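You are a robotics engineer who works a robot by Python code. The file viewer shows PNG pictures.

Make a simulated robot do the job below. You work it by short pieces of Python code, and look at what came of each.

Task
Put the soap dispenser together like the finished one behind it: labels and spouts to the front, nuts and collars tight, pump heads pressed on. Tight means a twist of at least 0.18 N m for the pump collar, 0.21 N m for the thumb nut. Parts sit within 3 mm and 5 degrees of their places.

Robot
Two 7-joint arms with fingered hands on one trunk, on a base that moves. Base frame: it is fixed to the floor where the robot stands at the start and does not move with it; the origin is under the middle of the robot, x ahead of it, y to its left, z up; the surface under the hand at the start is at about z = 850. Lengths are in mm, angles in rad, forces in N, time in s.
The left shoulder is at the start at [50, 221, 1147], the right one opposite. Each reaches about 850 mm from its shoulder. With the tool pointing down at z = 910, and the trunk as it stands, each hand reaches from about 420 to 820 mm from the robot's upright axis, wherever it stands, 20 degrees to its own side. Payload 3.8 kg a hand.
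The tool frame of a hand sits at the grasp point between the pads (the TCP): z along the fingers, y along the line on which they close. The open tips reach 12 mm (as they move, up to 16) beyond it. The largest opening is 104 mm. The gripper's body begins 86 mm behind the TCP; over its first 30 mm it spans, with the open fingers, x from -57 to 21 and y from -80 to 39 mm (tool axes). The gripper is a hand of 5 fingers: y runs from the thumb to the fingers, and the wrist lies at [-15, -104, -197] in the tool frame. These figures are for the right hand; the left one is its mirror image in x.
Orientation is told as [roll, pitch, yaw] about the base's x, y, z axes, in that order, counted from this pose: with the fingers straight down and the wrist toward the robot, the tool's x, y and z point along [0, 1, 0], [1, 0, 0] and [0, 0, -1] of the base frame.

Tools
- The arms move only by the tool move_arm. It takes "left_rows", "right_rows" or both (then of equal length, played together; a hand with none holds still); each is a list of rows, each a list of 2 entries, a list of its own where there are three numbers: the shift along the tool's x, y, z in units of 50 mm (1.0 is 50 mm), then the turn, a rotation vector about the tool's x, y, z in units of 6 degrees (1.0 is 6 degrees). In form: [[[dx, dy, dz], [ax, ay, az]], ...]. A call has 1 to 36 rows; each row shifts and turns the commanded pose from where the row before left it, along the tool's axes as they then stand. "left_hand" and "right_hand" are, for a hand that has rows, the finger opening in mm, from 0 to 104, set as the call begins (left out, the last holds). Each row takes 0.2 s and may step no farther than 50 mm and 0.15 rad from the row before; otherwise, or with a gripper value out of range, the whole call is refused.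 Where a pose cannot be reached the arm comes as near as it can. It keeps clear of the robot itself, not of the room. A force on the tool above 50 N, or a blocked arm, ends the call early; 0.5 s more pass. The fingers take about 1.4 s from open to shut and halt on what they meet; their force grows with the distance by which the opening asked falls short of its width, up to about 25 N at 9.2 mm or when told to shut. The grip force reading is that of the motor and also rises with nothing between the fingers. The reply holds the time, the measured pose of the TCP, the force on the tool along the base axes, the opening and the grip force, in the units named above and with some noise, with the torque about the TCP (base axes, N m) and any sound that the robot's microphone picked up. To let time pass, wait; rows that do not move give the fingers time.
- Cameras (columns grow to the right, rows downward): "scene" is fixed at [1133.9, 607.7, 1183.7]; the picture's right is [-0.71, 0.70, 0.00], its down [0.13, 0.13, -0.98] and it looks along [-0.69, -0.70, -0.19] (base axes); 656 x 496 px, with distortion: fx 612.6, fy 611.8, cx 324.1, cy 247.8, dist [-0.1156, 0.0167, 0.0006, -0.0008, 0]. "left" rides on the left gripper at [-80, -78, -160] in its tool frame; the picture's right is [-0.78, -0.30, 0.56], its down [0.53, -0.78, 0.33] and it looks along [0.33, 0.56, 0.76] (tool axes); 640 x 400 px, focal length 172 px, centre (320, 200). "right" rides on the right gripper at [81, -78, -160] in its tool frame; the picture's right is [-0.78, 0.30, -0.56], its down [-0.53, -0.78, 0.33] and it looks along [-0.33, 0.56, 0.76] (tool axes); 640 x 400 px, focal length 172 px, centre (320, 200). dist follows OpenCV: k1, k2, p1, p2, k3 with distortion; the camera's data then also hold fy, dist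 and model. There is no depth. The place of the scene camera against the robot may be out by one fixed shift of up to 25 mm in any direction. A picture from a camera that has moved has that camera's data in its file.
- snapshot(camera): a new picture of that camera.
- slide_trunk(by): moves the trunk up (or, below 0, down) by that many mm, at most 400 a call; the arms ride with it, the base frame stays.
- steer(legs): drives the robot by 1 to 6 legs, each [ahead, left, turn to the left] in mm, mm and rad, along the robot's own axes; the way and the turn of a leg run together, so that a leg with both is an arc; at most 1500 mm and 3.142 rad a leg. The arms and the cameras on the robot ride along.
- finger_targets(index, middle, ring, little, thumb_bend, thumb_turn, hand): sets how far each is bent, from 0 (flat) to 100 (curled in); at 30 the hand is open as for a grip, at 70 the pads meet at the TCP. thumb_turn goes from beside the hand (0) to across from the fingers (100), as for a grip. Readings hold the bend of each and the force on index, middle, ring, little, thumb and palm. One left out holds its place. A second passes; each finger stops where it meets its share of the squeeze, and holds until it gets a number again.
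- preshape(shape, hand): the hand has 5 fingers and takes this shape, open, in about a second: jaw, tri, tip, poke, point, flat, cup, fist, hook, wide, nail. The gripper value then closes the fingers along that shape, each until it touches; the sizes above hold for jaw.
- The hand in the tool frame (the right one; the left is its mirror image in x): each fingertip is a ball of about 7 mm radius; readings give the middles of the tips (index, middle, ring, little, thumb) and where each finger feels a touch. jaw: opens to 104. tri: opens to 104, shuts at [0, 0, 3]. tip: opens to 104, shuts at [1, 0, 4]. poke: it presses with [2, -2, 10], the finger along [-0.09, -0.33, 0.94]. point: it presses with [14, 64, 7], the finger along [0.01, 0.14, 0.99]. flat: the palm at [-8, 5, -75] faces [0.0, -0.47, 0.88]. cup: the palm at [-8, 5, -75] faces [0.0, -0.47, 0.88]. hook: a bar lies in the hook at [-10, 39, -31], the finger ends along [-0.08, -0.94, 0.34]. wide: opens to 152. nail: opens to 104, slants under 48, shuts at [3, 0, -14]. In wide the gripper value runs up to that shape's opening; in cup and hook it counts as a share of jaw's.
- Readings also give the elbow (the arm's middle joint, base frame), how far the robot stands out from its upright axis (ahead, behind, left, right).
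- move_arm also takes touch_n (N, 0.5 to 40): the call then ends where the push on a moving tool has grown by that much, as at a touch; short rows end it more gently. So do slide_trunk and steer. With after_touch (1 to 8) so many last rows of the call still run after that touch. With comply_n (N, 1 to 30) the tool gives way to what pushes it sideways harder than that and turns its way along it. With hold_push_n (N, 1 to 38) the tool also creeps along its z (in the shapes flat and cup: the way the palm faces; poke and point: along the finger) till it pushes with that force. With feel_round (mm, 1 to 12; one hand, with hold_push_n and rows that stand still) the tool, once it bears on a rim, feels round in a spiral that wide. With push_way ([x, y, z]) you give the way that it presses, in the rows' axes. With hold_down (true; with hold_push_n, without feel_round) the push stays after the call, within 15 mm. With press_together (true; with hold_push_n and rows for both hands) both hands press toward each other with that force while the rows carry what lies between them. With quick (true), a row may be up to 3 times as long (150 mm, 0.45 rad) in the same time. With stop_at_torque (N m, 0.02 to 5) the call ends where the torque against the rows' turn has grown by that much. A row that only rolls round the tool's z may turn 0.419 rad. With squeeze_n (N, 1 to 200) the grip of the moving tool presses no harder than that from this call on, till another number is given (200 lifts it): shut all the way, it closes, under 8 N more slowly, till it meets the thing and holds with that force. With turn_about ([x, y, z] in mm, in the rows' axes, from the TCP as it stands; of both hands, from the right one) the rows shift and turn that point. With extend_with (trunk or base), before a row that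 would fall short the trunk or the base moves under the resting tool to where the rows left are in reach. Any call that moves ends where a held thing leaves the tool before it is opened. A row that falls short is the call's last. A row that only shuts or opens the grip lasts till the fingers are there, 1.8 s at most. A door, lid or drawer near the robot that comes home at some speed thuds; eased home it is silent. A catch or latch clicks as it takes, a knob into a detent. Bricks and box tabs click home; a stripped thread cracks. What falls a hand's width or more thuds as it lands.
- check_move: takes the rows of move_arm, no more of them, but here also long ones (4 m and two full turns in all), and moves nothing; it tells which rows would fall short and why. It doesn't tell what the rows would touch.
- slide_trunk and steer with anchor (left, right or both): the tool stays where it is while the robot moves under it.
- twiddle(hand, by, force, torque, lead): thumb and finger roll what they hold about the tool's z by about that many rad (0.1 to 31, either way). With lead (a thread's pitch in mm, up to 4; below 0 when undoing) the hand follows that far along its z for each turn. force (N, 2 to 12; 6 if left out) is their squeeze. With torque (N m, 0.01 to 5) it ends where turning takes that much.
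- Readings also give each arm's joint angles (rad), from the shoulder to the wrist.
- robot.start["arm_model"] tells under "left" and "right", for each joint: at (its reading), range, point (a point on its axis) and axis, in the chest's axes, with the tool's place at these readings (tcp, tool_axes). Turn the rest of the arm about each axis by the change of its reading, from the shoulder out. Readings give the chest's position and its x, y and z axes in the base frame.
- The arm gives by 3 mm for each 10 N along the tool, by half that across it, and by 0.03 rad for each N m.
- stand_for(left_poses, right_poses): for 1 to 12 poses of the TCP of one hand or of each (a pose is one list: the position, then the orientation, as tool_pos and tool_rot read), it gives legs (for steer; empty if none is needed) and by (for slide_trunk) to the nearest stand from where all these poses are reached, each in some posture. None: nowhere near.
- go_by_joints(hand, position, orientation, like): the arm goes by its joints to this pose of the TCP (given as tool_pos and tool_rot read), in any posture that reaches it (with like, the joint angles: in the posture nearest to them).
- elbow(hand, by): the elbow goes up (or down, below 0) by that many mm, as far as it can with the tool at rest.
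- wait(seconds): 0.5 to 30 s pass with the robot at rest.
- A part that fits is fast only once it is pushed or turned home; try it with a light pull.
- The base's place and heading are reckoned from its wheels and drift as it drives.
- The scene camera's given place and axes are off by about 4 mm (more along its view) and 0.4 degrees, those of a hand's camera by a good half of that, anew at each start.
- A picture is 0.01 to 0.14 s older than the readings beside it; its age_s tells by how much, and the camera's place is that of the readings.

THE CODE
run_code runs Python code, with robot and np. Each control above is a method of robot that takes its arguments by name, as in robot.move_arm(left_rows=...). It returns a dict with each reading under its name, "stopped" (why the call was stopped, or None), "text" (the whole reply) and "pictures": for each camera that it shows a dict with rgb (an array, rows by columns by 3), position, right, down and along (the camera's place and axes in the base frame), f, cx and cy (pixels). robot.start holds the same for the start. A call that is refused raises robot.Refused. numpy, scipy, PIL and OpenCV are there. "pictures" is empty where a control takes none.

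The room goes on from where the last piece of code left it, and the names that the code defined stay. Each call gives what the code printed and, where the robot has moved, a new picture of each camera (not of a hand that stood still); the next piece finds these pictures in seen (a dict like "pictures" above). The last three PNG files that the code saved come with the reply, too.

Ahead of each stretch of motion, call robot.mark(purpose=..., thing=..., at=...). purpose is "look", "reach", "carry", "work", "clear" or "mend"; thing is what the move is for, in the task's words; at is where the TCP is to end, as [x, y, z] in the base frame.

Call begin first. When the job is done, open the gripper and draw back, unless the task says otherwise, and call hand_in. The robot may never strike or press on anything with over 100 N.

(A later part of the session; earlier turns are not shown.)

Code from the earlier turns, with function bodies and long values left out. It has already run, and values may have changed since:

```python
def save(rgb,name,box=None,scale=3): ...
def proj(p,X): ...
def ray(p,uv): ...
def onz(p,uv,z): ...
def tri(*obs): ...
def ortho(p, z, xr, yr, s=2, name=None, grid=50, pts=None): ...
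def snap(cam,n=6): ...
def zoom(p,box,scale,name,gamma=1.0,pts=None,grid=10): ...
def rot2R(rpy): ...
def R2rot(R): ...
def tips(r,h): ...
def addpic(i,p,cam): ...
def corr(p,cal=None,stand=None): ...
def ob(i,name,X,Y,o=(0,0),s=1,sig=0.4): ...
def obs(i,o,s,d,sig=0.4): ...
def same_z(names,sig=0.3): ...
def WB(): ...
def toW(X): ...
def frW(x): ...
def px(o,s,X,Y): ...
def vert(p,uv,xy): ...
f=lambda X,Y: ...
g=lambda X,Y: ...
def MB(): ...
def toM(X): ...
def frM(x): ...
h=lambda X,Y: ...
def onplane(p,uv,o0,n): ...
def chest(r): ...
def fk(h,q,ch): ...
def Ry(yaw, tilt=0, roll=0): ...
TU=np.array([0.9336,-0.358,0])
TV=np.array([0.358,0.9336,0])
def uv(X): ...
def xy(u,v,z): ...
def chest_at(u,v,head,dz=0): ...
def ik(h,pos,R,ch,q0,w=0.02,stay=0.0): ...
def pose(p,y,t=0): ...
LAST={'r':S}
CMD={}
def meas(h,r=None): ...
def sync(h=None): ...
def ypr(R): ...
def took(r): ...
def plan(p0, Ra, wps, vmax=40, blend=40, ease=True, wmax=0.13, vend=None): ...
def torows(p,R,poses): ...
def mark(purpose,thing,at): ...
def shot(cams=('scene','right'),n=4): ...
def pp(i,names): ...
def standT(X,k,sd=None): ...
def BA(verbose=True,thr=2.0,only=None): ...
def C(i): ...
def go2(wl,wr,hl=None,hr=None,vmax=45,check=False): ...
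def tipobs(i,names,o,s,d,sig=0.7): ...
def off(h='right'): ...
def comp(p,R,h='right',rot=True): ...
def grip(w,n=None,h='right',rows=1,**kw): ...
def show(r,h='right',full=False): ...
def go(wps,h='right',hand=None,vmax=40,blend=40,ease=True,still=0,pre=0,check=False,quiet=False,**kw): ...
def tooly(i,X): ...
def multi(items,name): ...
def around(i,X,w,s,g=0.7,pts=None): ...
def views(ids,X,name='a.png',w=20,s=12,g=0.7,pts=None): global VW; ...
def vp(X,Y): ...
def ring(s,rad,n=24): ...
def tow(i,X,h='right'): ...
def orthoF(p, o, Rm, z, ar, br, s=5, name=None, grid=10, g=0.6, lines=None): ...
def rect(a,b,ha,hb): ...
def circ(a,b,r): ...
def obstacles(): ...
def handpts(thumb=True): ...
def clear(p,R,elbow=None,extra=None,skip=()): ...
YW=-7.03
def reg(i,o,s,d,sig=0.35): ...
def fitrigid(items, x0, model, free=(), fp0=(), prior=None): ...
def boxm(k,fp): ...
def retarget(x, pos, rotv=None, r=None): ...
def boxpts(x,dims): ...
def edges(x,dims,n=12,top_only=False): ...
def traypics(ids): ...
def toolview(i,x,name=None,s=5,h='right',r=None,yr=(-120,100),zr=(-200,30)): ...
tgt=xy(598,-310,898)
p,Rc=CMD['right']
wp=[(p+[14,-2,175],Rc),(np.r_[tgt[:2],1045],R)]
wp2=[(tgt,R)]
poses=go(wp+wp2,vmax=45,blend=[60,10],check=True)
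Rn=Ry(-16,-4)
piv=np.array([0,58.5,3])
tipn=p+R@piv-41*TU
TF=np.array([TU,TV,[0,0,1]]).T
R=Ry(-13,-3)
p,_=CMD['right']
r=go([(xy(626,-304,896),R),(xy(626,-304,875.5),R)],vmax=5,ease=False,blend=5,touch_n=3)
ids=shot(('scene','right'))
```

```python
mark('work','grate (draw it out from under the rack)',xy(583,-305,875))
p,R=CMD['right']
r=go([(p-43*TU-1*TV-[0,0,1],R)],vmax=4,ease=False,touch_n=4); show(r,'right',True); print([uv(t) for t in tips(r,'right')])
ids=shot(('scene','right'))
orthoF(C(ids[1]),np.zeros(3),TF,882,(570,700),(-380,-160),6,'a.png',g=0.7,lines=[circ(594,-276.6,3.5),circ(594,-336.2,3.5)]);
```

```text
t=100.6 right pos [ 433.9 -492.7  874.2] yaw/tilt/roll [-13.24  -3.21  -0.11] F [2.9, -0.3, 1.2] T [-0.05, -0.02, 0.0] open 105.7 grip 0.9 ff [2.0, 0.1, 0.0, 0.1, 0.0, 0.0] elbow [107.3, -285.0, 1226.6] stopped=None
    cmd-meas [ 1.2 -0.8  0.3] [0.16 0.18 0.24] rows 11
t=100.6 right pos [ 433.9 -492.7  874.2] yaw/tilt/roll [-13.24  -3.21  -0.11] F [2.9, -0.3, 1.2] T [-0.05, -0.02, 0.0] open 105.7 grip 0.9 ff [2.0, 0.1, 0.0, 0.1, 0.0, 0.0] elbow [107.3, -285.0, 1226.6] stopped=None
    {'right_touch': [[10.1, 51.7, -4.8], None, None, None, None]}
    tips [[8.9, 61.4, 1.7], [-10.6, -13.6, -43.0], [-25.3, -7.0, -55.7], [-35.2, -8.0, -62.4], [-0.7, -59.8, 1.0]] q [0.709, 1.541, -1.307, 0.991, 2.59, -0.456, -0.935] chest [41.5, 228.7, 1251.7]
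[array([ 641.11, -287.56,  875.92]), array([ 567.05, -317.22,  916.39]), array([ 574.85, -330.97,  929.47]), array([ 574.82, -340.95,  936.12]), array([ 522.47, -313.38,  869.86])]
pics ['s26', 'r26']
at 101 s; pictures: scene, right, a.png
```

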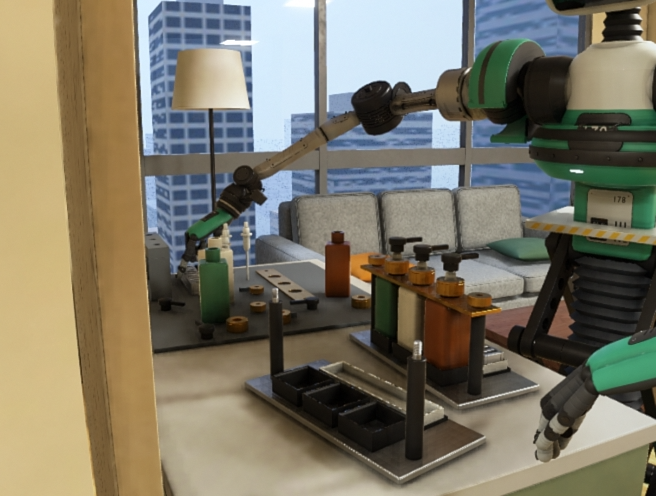

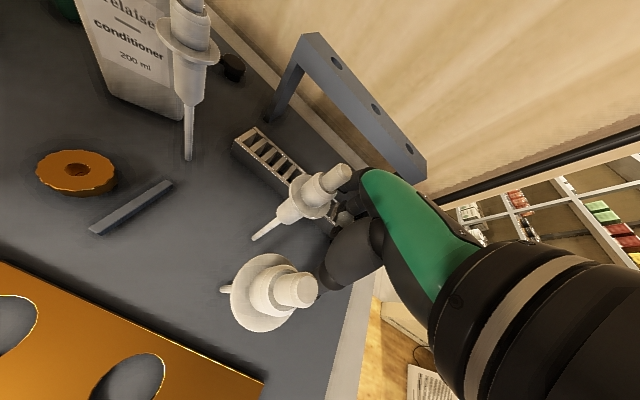

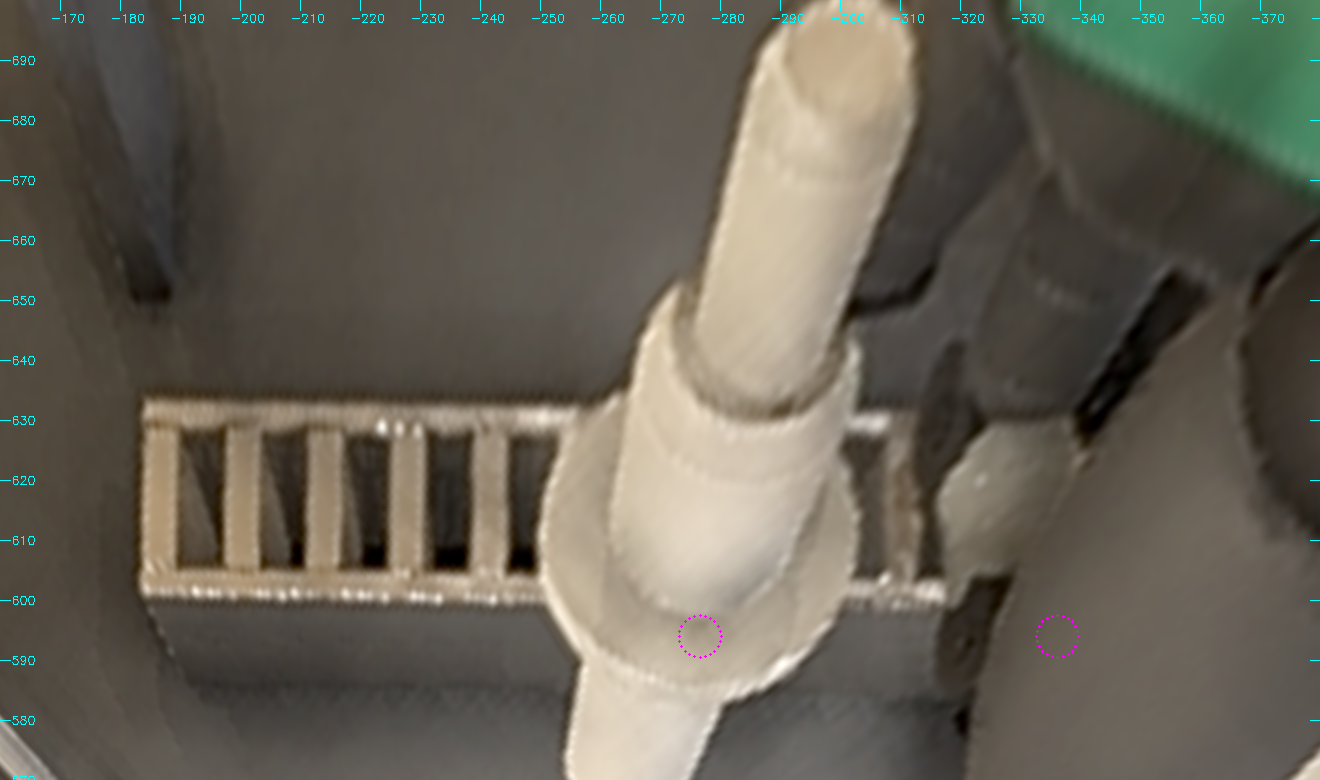

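```python
R=Ry(-21.5,0); mark('reach','grate',xy(615.5,-298,881))
p,Rc=CMD['right']
r=go([(p+4*TU+[0,0,12],Rc),(xy(596,-302,903),Ry(-19,-3))],vmax=12,blend=8,quiet=True)
r=go([(xy(612,-298,902),Ry(-21.5,-3))],vmax=4,hand=43,still=3); show(r,'right',True); print([uv(t) for t in tips(r,'right')])
```

```text
t=104.1 right pos [ 462.3 -495.8  901.7] yaw/tilt/roll [-21.14  -2.81   0.  ] F [-0.4, -0.8, -0.8] T [0.0, 0.01, 0.04] open 43.7 grip 0.0 ff [0.0, 0.0, 0.1, 0.1, 0.0, 0.1] elbow [111.9, -284.8, 1228.6] stopped=None
    {'right_mean force': [0.01, 0.01, -0.06]}
    cmd-meas [ 2.4 -1.5  0.3] [-0.07 -0.18 -0.36] rows 10
t=104.1 right pos [ 462.3 -495.8  901.7] yaw/tilt/roll [-21.14  -2.81   0.  ] F [-0.4, -0.8, -0.8] T [0.0, 0.01, 0.04] open 43.7 grip 0.0 ff [0.0, 0.0, 0.1, 0.1, 0.0, 0.1] elbow [111.9, -284.8, 1228.6] stopped=None
    {'right_mean force': [0.01, 0.01, -0.06]}
    tips [[8.8, 29.0, 4.1], [-8.2, 28.5, 2.4], [-25.3, -7.1, -54.7], [-35.2, -8.0, -62.4], [-0.1, -29.2, 3.1]] q [0.778, 1.531, -1.232, 1.026, 2.105, -0.461, -0.408] chest [41.3, 228.5, 1251.7]
[array([ 638.29, -288.66,  899.03]), array([ 637.66, -305.66,  900.7 ]), array([ 599.26, -322.64,  955.99]), array([ 597.95, -332.54,  963.63]), array([ 580.09, -297.39,  897.17])]
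at 104 s; pictures: scene, right
```

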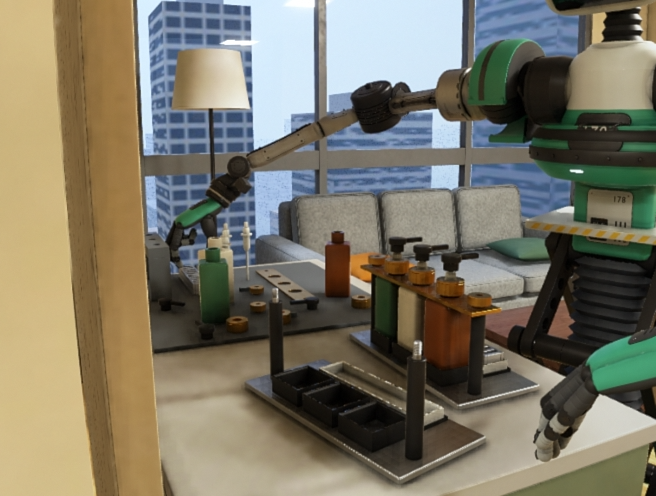

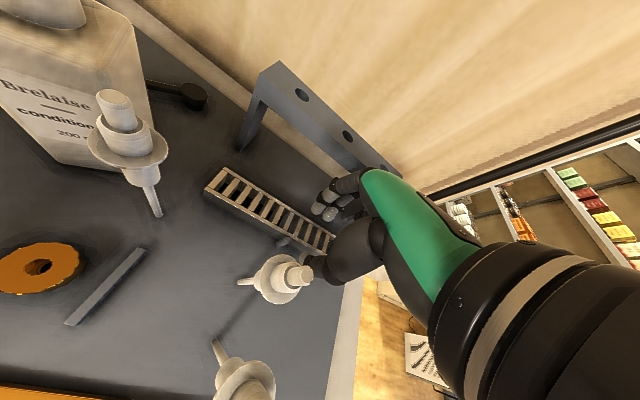

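```python
R=Ry(-21.8,0)
r=go([(xy(616,-298,893),Ry(-21.8,-2)),(xy(617,-298,881),R)],vmax=5,ease=False,blend=4,touch_n=3); print([uv(t) for t in tips(r,'right')])
r=grip(0,14,rows=3); print([uv(t) for t in tips(r,'right')])
ids=shot(('right',))
orthoF(C(ids[0]),np.zeros(3),TF,882,(570,700),(-380,-160),6,'a.png',g=0.7,lines=[circ(594,-276.6,3.5),circ(594,-336.2,3.5)]);
```

```text
t=106.2 right pos [ 466.6 -499.8  881.9] yaw/tilt/roll [-21.54   0.17   0.06] F [0.0, -0.3, 0.4] T [0.03, -0.03, 0.0] open 43.7 grip 0.0 ff [0.0, 0.0, 0.1, 0.0, 0.1, 0.0] elbow [132.1, -278.5, 1208.6] stopped=None
    cmd-meas [ 2.7  0.7 -0.9] [-0.12 -0.14 -0.26] rows 5
[array([ 643.62, -291.05,  877.72]), array([ 642.95, -308.05,  879.41]), array([ 607.36, -324.85,  936.6 ]), array([ 606.39, -334.75,  944.29]), array([ 585.34, -299.38,  878.89])]
t=108.0 right pos [ 466.8 -499.7  881.7] yaw/tilt/roll [-21.54   0.17   0.06] F [1.0, 0.2, -0.8] T [-0.03, -0.03, -0.06] open 27.7 grip 14.0 ff [7.7, 5.7, 0.1, 0.0, 12.4, 0.0] elbow [132.1, -278.5, 1208.6] stopped=None
    {'right_mean force': [0.67, -0.58, 0.07], 'right_touch': [[7.7, 16.6, 4.0], [-8.8, 16.5, 3.0], None, None, [0.0, -15.8, 3.1]]}
    tips [[7.9, 20.5, 3.5], [-8.7, 22.2, 3.2], [-24.5, -6.7, -63.1], [-36.5, -7.5, -68.1], [0.1, -20.7, 2.5]] q [0.798, 1.433, -1.218, 0.895, 2.063, -0.532, -0.419] chest [41.5, 228.5, 1251.7]
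[array([ 635.26, -291.7 ,  878.15]), array([ 636.8 , -308.32,  878.42]), array([ 607.95, -323.9 ,  944.8 ]), array([ 607.04, -335.9 ,  949.79]), array([ 593.99, -299.1 ,  879.26])]
pics ['r27']
at 108 s; pictures: scene, right, a.png
```

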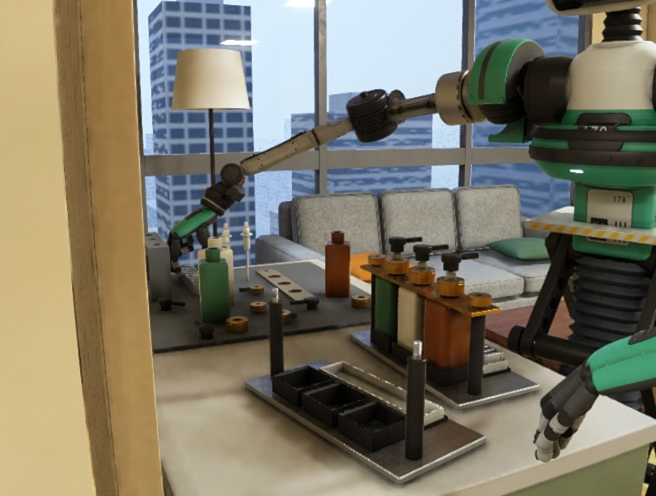

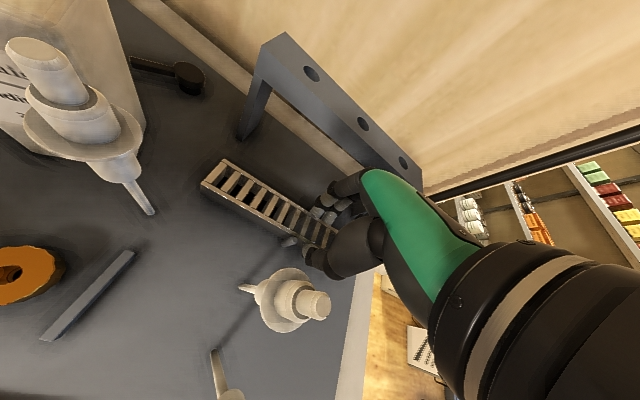

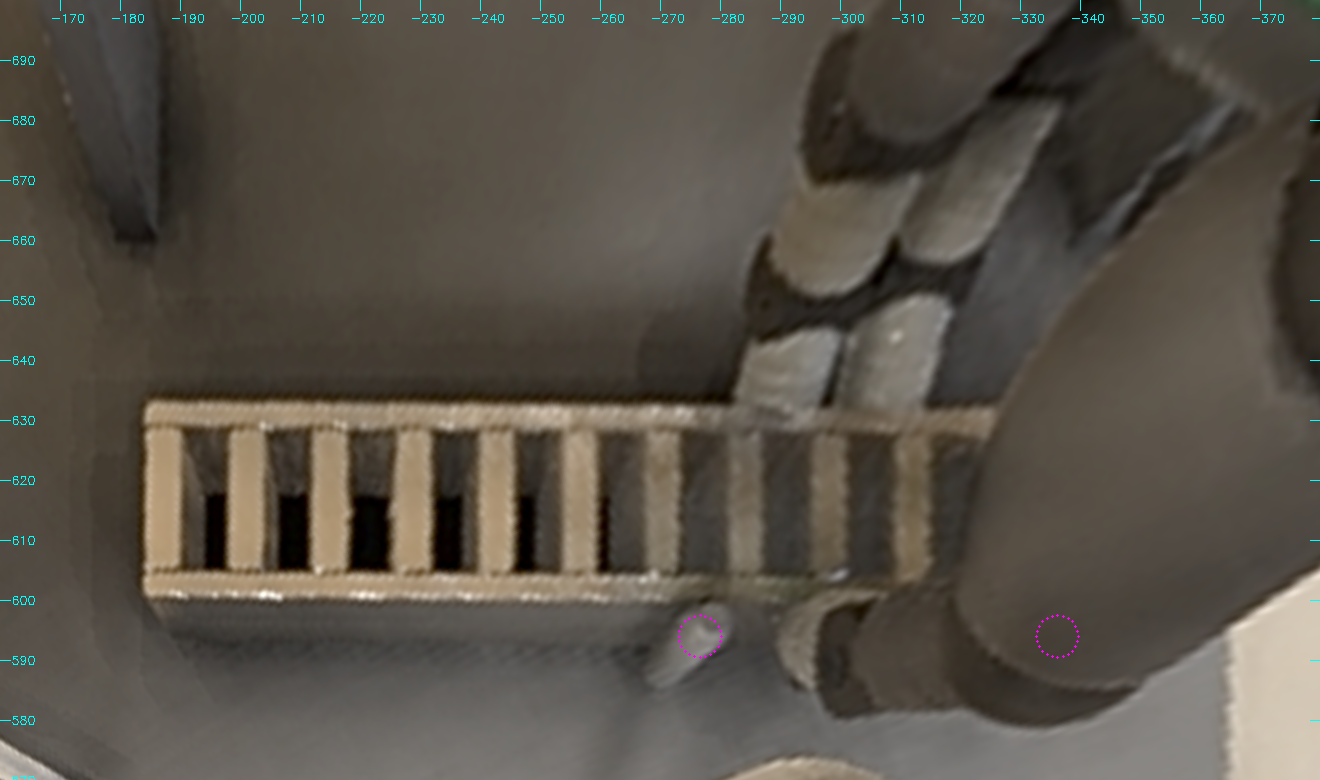

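```python
mark('carry','grate',frW([-63,-29,24]))
p,R=CMD['right']
r=go([(p+[0,0,27]-1*TU,R),(p+[0,0,45]-3*TU,R)],vmax=12,blend=5); show(r,'right',True)
ids=shot(('scene','right'))
multi([('r27',(190,140,380,290),4,0.7,None),(ids[1],(190,140,380,290),4,0.7,None)],'a.png')
```

```text
t=110.3 right pos [ 464.1 -498.4  926.6] yaw/tilt/roll [-21.54   0.17  -0.06] F [-0.8, 0.0, -2.2] T [-0.05, 0.05, 0.01] open 27.1 grip 14.3 ff [6.7, 6.2, 0.1, 0.1, 12.8, 0.0] elbow [114.6, -285.8, 1230.4] stopped=None
    cmd-meas [ 2.4  0.4 -0.6] [-0.01 -0.18 -0.26] rows 6
t=110.3 right pos [ 464.1 -498.4  926.6] yaw/tilt/roll [-21.54   0.17  -0.06] F [-0.8, 0.0, -2.2] T [-0.05, 0.05, 0.01] open 27.1 grip 14.3 ff [6.7, 6.2, 0.1, 0.1, 12.8, 0.0] elbow [114.6, -285.8, 1230.4] stopped=None
    {'right_touch': [[7.9, 15.8, 3.6], [-8.3, 16.4, 3.8], None, None, [0.0, -15.8, 2.7]]}
    tips [[7.9, 20.5, 3.5], [-8.9, 20.5, 2.1], [-24.6, -4.5, -66.8], [-36.9, -5.7, -70.8], [0.1, -20.7, 2.5]] q [0.841, 1.531, -1.189, 1.011, 1.958, -0.595, -0.309] chest [41.4, 228.2, 1251.7]
pics ['s28', 'r28']
at 110 s; pictures: scene, right, a.png
```

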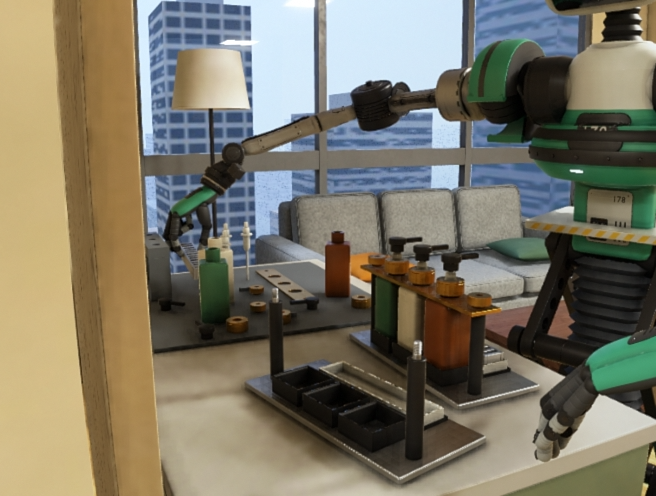

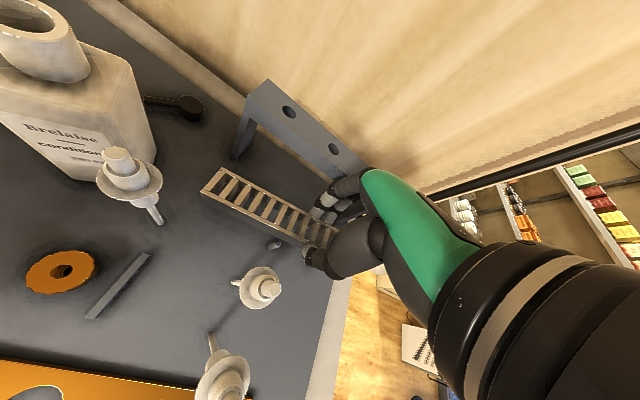

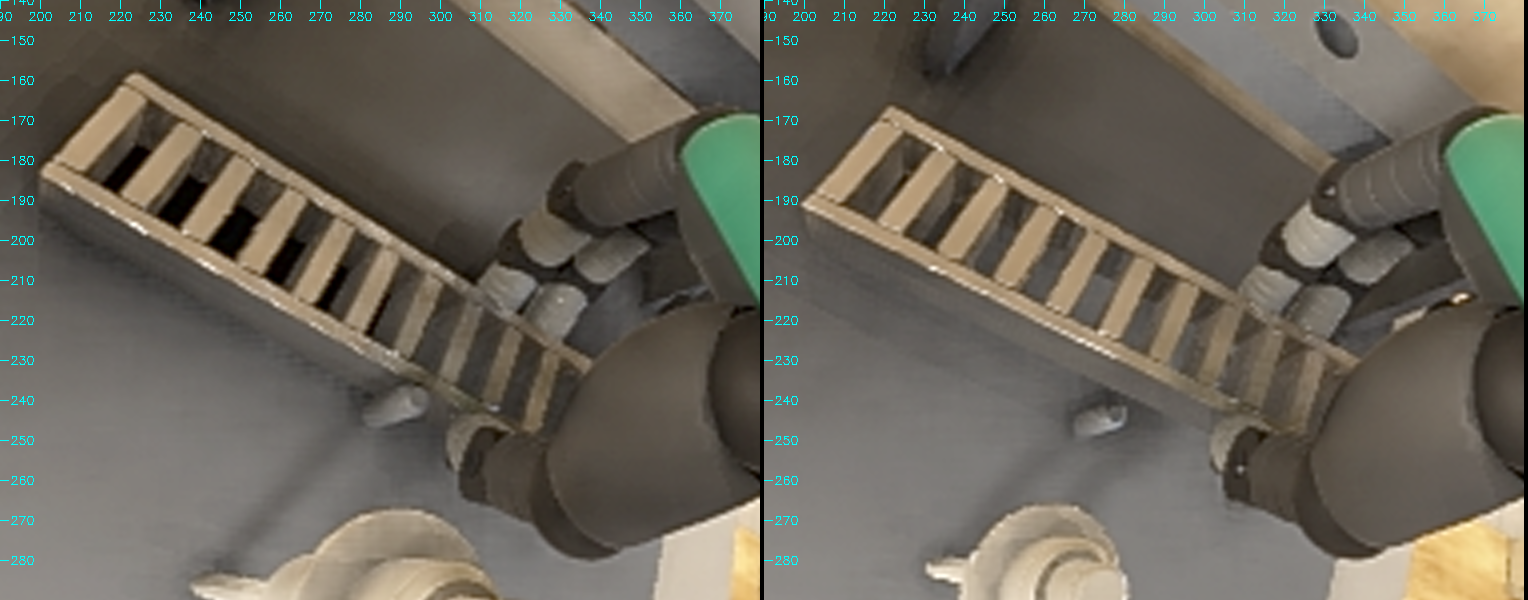

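```python
r=grip(0,24,rows=3)
ids=shot(('right',))
multi([('r28',(190,140,380,290),4,0.7,None),(ids[0],(190,140,380,290),4,0.7,None)],'a.png')
R=Ry(YW+0.3,0,7); tgt=frW([-63,-31,62])
p,Rc=CMD['right']
wp=[([p[0]-3,p[1]-8,1080],Ry(-21.8,0,7)),([610,-60,1075],R),(np.r_[tgt[:2]+[5,0],1060],R),(tgt,R)]
poses=go(wp,vmax=35,blend=[50,80,60],check=True)
gr=np.array([[x,y,22+max(x,0)*0.2] for x in np.linspace(-58,116,12) for y in (-16,16)])
print([ (q.round(0).tolist(),list(clear(q,Q,extra=gr).items())[0]) for q,Q in poses])
print(clear(frW([-63,-31,24]),R,[305,-115,1110]), R@[1,0,0])
```

```text
t=110.9 right pos [ 464.  -498.5  926.5] yaw/tilt/roll [-21.54   0.17  -0.06] F [0.0, -0.2, -1.4] T [-0.07, 0.01, 0.01] open 24.1 grip 23.9 ff [11.7, 11.0, 0.1, 0.1, 22.7, 0.1] elbow [114.6, -285.8, 1230.4] stopped=None
    {'right_mean force': [-0.01, 0.02, -2.03], 'right_touch': [[9.7, 16.1, 4.3], [-8.3, 17.5, 2.5], None, None, [0.3, -16.6, 3.6]]}
    tips [[9.2, 21.2, 3.7], [-8.2, 20.9, 3.8], [-24.6, -4.5, -66.8], [-36.9, -5.7, -70.8], [-0.3, -20.2, 2.8]] q [0.841, 1.531, -1.189, 1.011, 1.958, -0.595, -0.309] chest [41.5, 228.2, 1251.7]
pics ['r29']
29 every row is in reach
[([466.0, -499.0, 940.0], ('pump1', 22)), ([466.0, -500.0, 967.0], ('pump1', 22)), ([465.0, -502.0, 1001.0], ('pump1', 22)), ([464.0, -504.0, 1035.0], ('pump1', 26)), ([467.0, -494.0, 1066.0], ('pump1', 52)), ([477.0, -465.0, 1079.0], ('pump1', 64)), ([487.0, -433.0, 1079.0], ('cream', 62)), ([498.0, -401.0, 1079.0], ('cream', 64)), ([509.0, -368.0, 1078.0], ('green', 65)), ([519.0, -336.0, 1078.0], ('green', 62)), ([530.0, -304.0, 1078.0], ('green', 64)), ([541.0, -272.0, 1077.0], ('cream', 63)), ([551.0, -239.0, 1077.0], ('cream', 63)), ([562.0, -207.0, 1077.0], ('green', 64)), ([572.0, -175.0, 1076.0], ('green',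 61)), ([583.0, -142.0, 1076.0], ('green', 65)), ([593.0, -110.0, 1075.0], ('post1', 77)), ([601.0, -77.0, 1074.0], ('post1', 69)), ([608.0, -44.0, 1073.0], ('post1', 69)), ([613.0, -10.0, 1071.0], ('post1', 69)), ([616.0, 24.0, 1069.0], ('post1', 70)), ([619.0, 57.0, 1066.0], ('post1', 67)), ([621.0, 91.0, 1062.0], ('post1', 61)), ([623.0, 120.0, 1046.0], ('post1', 54)), ([623.0, 134.0, 1016.0], ('post2', 49)), ([622.0, 135.0, 982.0], ('post2', 49)), ([621.0, 135.0, 951.0], ('post2', 50)), ([620.0, 135.0, 931.0], ('mhead', 41)), ([619.0, 135.0, 921.0], ('mhead', 35))]
{'mhead': 13, 'mcollar': 26, 'mplate': 35, 'post1': 37} [0.12 0.99 0.12]
at 111 s; pictures: scene, right, a.png
```

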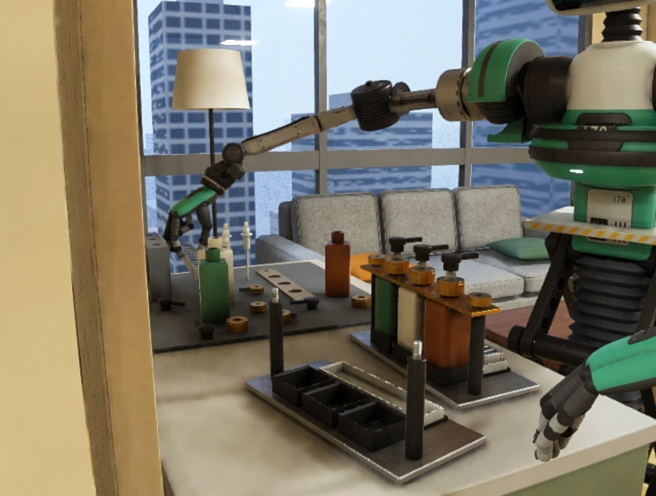

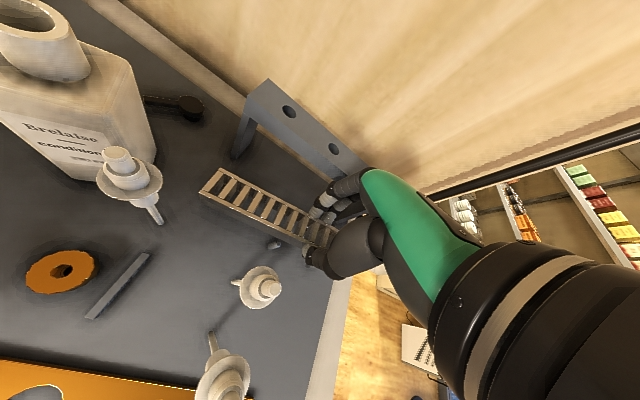

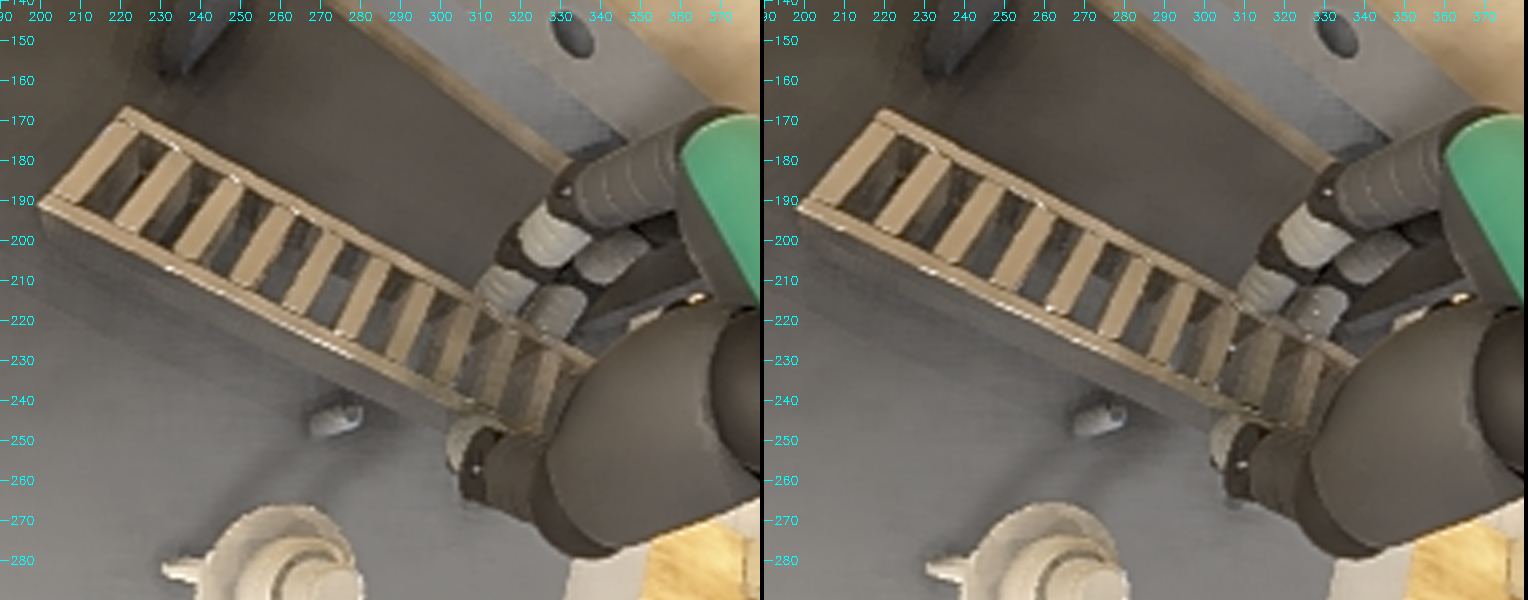

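```python
r=go(wp,vmax=35,blend=[50,80,60]); show(r,'right',True)
ids=shot(('scene','right','left'))
zoom(C(ids[0]),(290,300,480,450),8,'a.png',0.7)
zoom(C(ids[1]),(170,120,400,310),6.5,'b.png',0.8)
zoom(C(ids[2]),(260,30,370,160),9,'c.png',0.7);
```

```text
t=117.3 right pos [617.4 137.1 921.2] yaw/tilt/roll [-6.59  0.06  7.28] F [-0.1, -0.8, 0.4] T [0.0, 0.02, -0.01] open 14.7 grip 24.6 ff [0.0, 0.0, 0.1, 0.1, 0.0, 0.1] elbow [295.9, -143.1, 1125.8] stopped=None
    cmd-meas [ 2.1 -1.7 -0.4] [-0.28 -0.02 -0.14] rows 29
t=117.3 right pos [617.4 137.1 921.2] yaw/tilt/roll [-6.59  0.06  7.28] F [-0.1, -0.8, 0.4] T [0.0, 0.02, -0.01] open 14.7 grip 24.6 ff [0.0, 0.0, 0.1, 0.1, 0.0, 0.1] elbow [295.9, -143.1, 1125.8] stopped=None
    tips [[7.0, 2.6, -0.3], [-7.8, 8.6, -1.9], [-24.6, -4.5, -66.8], [-36.9, -5.7, -70.8], [-0.8, -4.3, -1.6]] q [1.054, 0.635, -1.248, 1.669, 0.583, -1.192, 1.216] chest [41.1, 227.8, 1253.4]
pics ['s30', 'r30', 'l30']
at 118 s; pictures: scene, right, a.png, b.png, c.png
```

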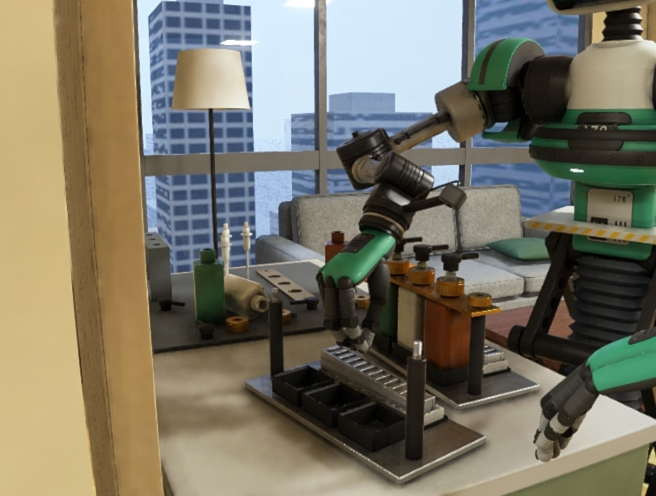

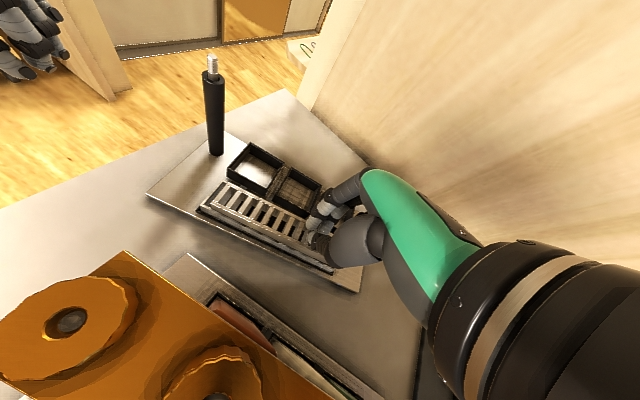

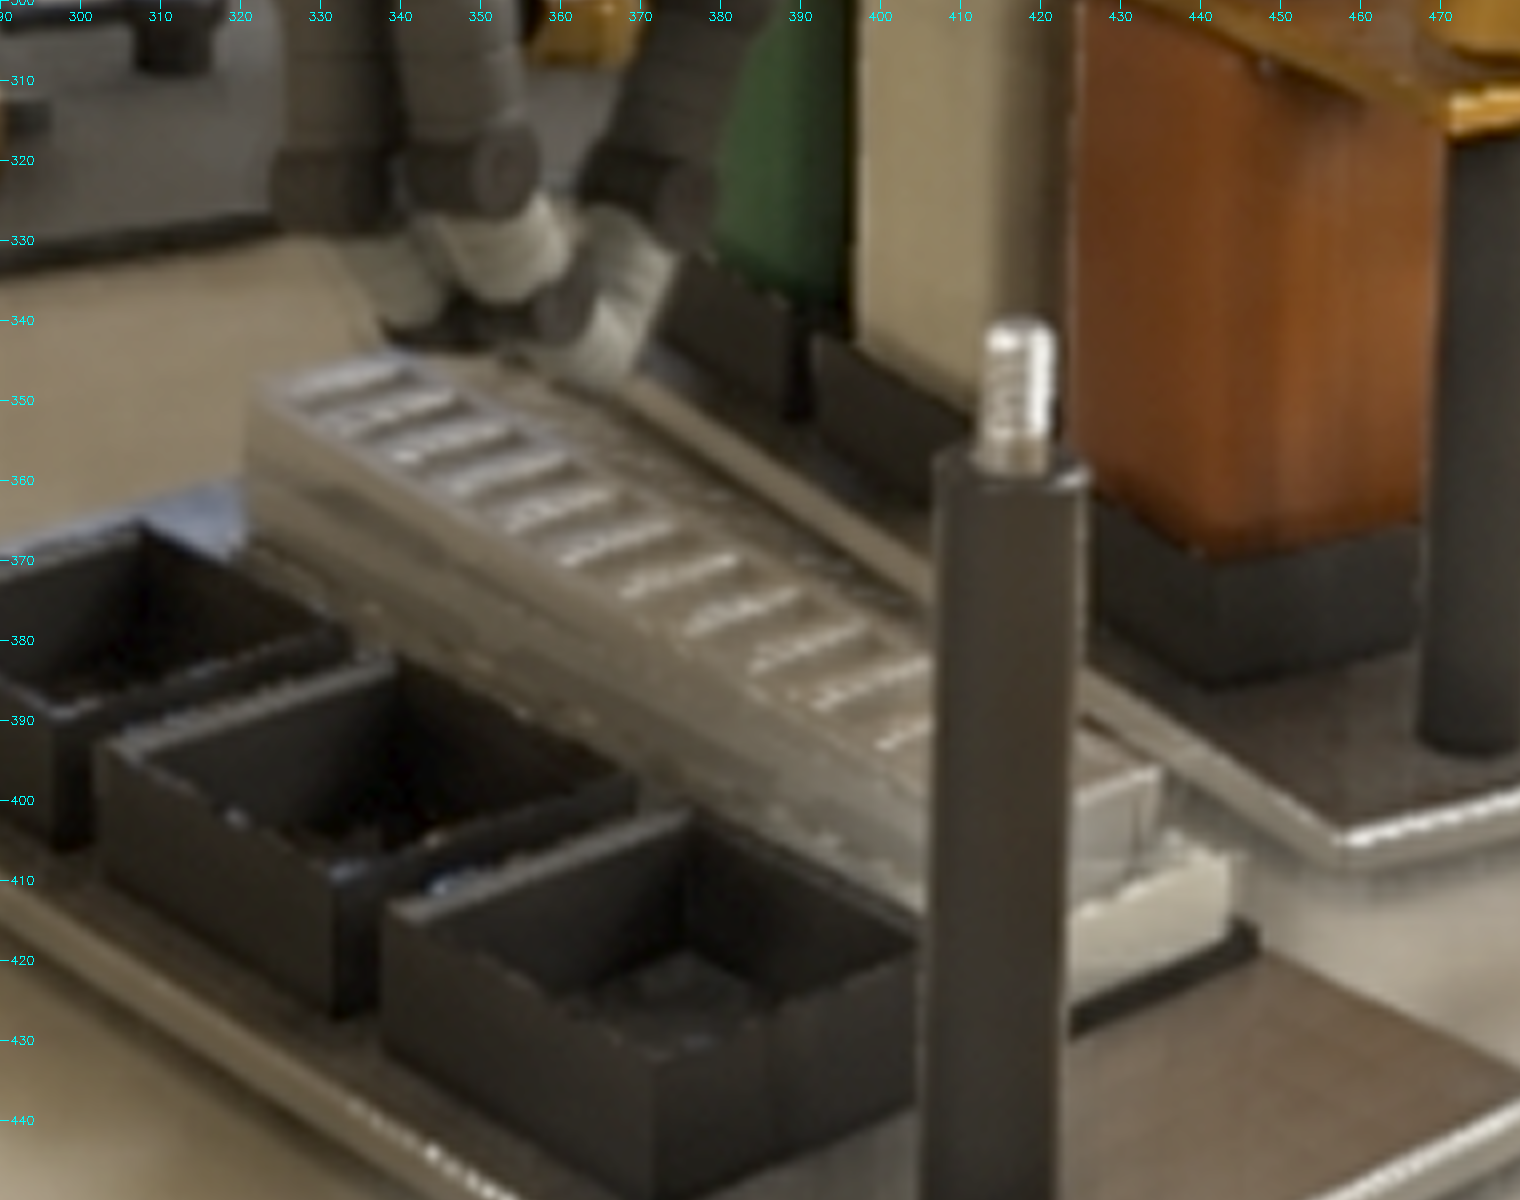

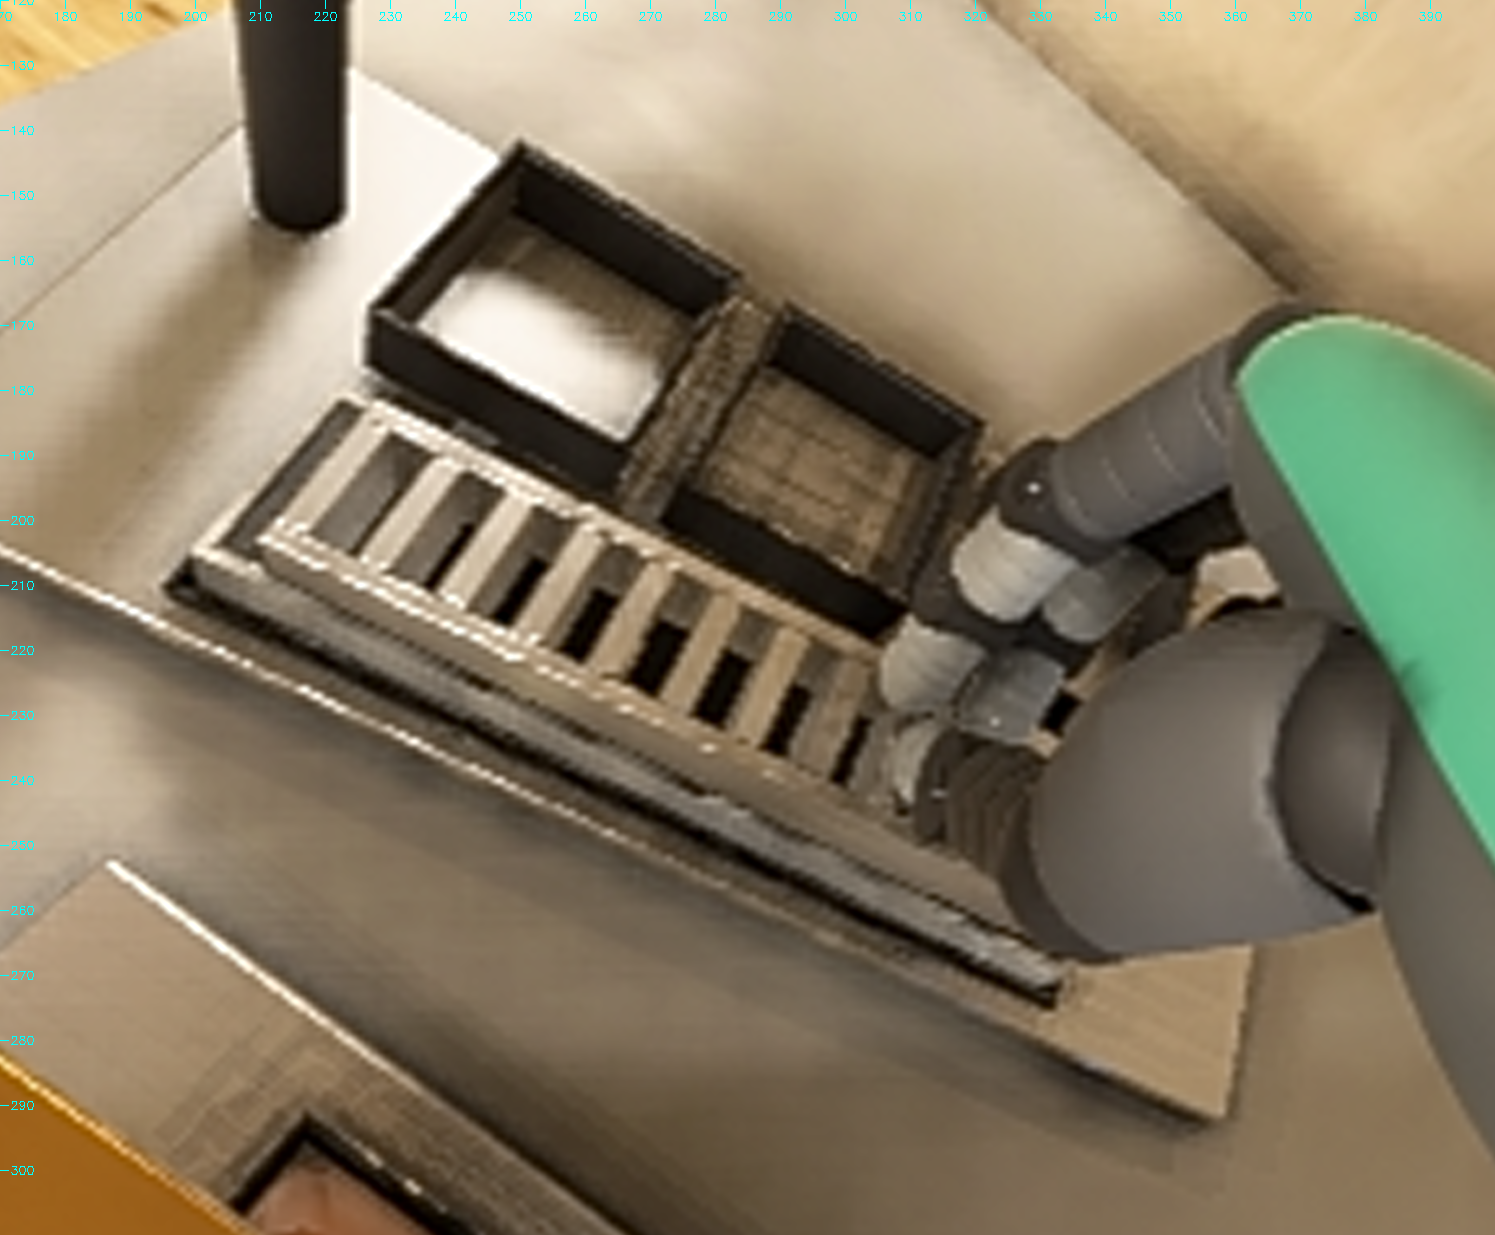

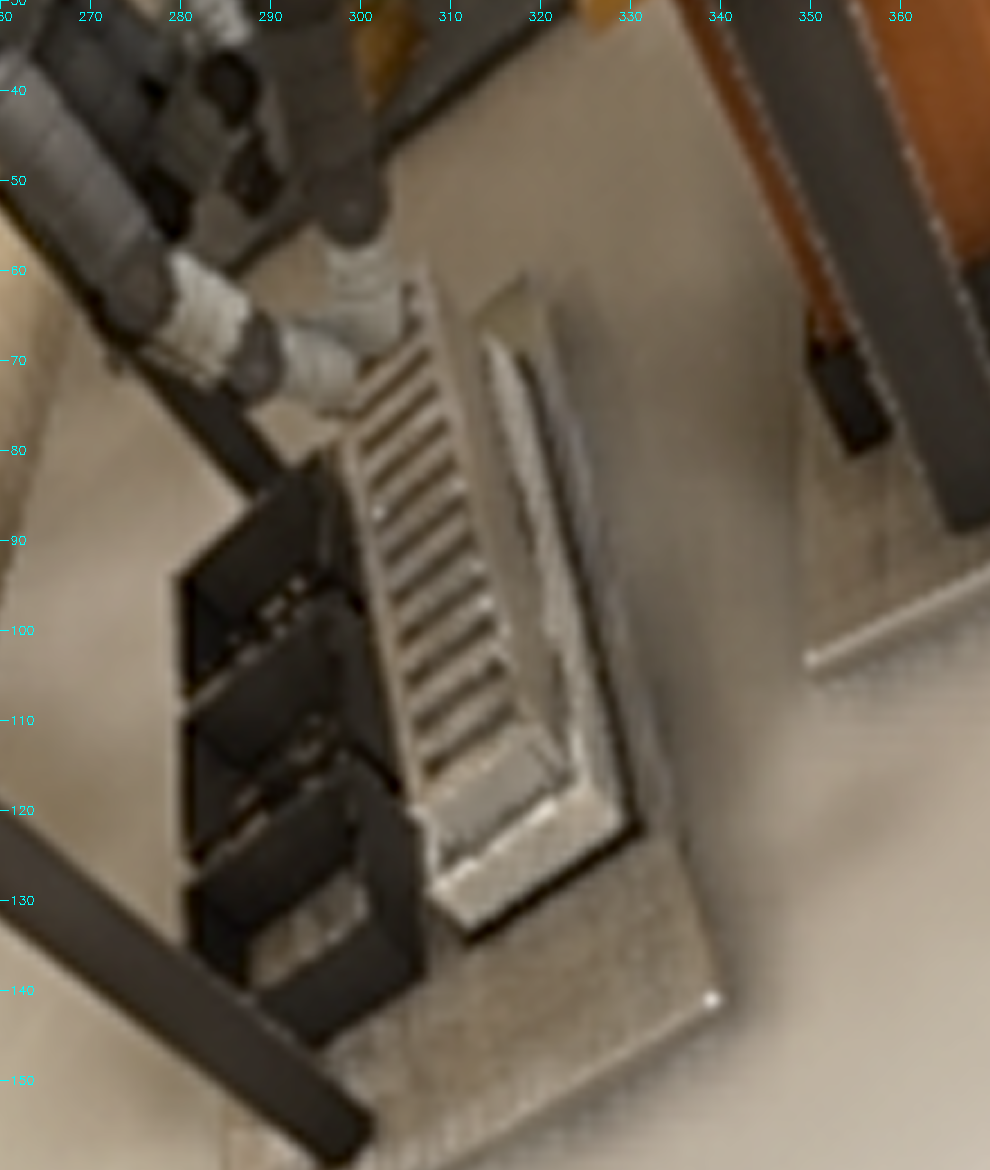

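```python
print(LAST['r']['text'])
zoom(C('s30'),(140,210,330,350),8,'a.png',0.6)
multi([('s28',(140,210,330,350),4,0.6,None),('s30',(140,210,330,350),4,0.6,None)],'b.png')
multi([('s28',(340,225,550,420),3.6,0.6,None),('s30',(340,225,550,420),3.6,0.6,None)],'c.png')
```

```text
t: 117.3
left_tool_pos: [662.8, 474.3, 912.1]
left_tool_rot: [0.01, -0.001, -1.484]
left_force: [-0.1, 0.1, 0.8]
left_torque: [0.0, 0.0, 0.02]
left_opening: 103.7
left_grasp_force: 0.1
left_shape: jaw
left_bend: [30.0, 30.0, 30.0, 30.0, 30.0, 97.0]
left_finger forces: [0.0, 0.0, 0.0, 0.1, 0.1, 0.0]
left_fingertips: [[-5.7, 57.5, 2.6], [11.6, 58.9, 3.6], [27.9, 60.7, 0.4], [42.6, 57.5, -18.7], [0.0, -59.4, 2.4]]
left_joint angles: [1.215, 0.386, -0.806, 0.447, 1.527, -1.464, -1.606]
left_elbow: [342.3, 536.9, 1158.0]
right_tool_pos: [617.4, 137.1, 921.2]
right_tool_rot: [0.127, 0.001, -0.115]
right_force: [-0.1, -0.8, 0.4]
right_torque: [0.0, 0.02, -0.01]
right_opening: 14.7
right_grasp_force: 24.6
right_shape: tri
right_bend: [73.0, 72.0, 100.0, 100.0, 66.0, 100.0]
right_finger forces: [0.0, 0.0, 0.1, 0.1, 0.0, 0.1]
right_fingertips: [[7.0, 2.6, -0.3], [-7.8, 8.6, -1.9], [-24.6, -4.5, -66.8], [-36.9, -5.7, -70.8], [-0.8, -4.3, -1.6]]
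right_joint angles: [1.054, 0.635, -1.248, 1.669, 0.583, -1.192, 1.216]
right_elbow: [295.9, -143.1, 1125.8]
right joints allow a turn about the tool's z of: [1.92, -2.269]
trunk travel left (down, up): [-323.0, 133.0]
robot x, y, heading: [54.1, 231.6, -0.002]
stands out: [670.0, 363.0, 406.0, 447.0]
chest position: [41.1, 227.8, 1253.4]
chest axes: [[0.9989, -0.0008, -0.0476], [0.0008, 1.0, 0.0002], [0.0476, -0.0002, 0.9989]]
at 118 s; pictures: a.png, b.png, c.png
```

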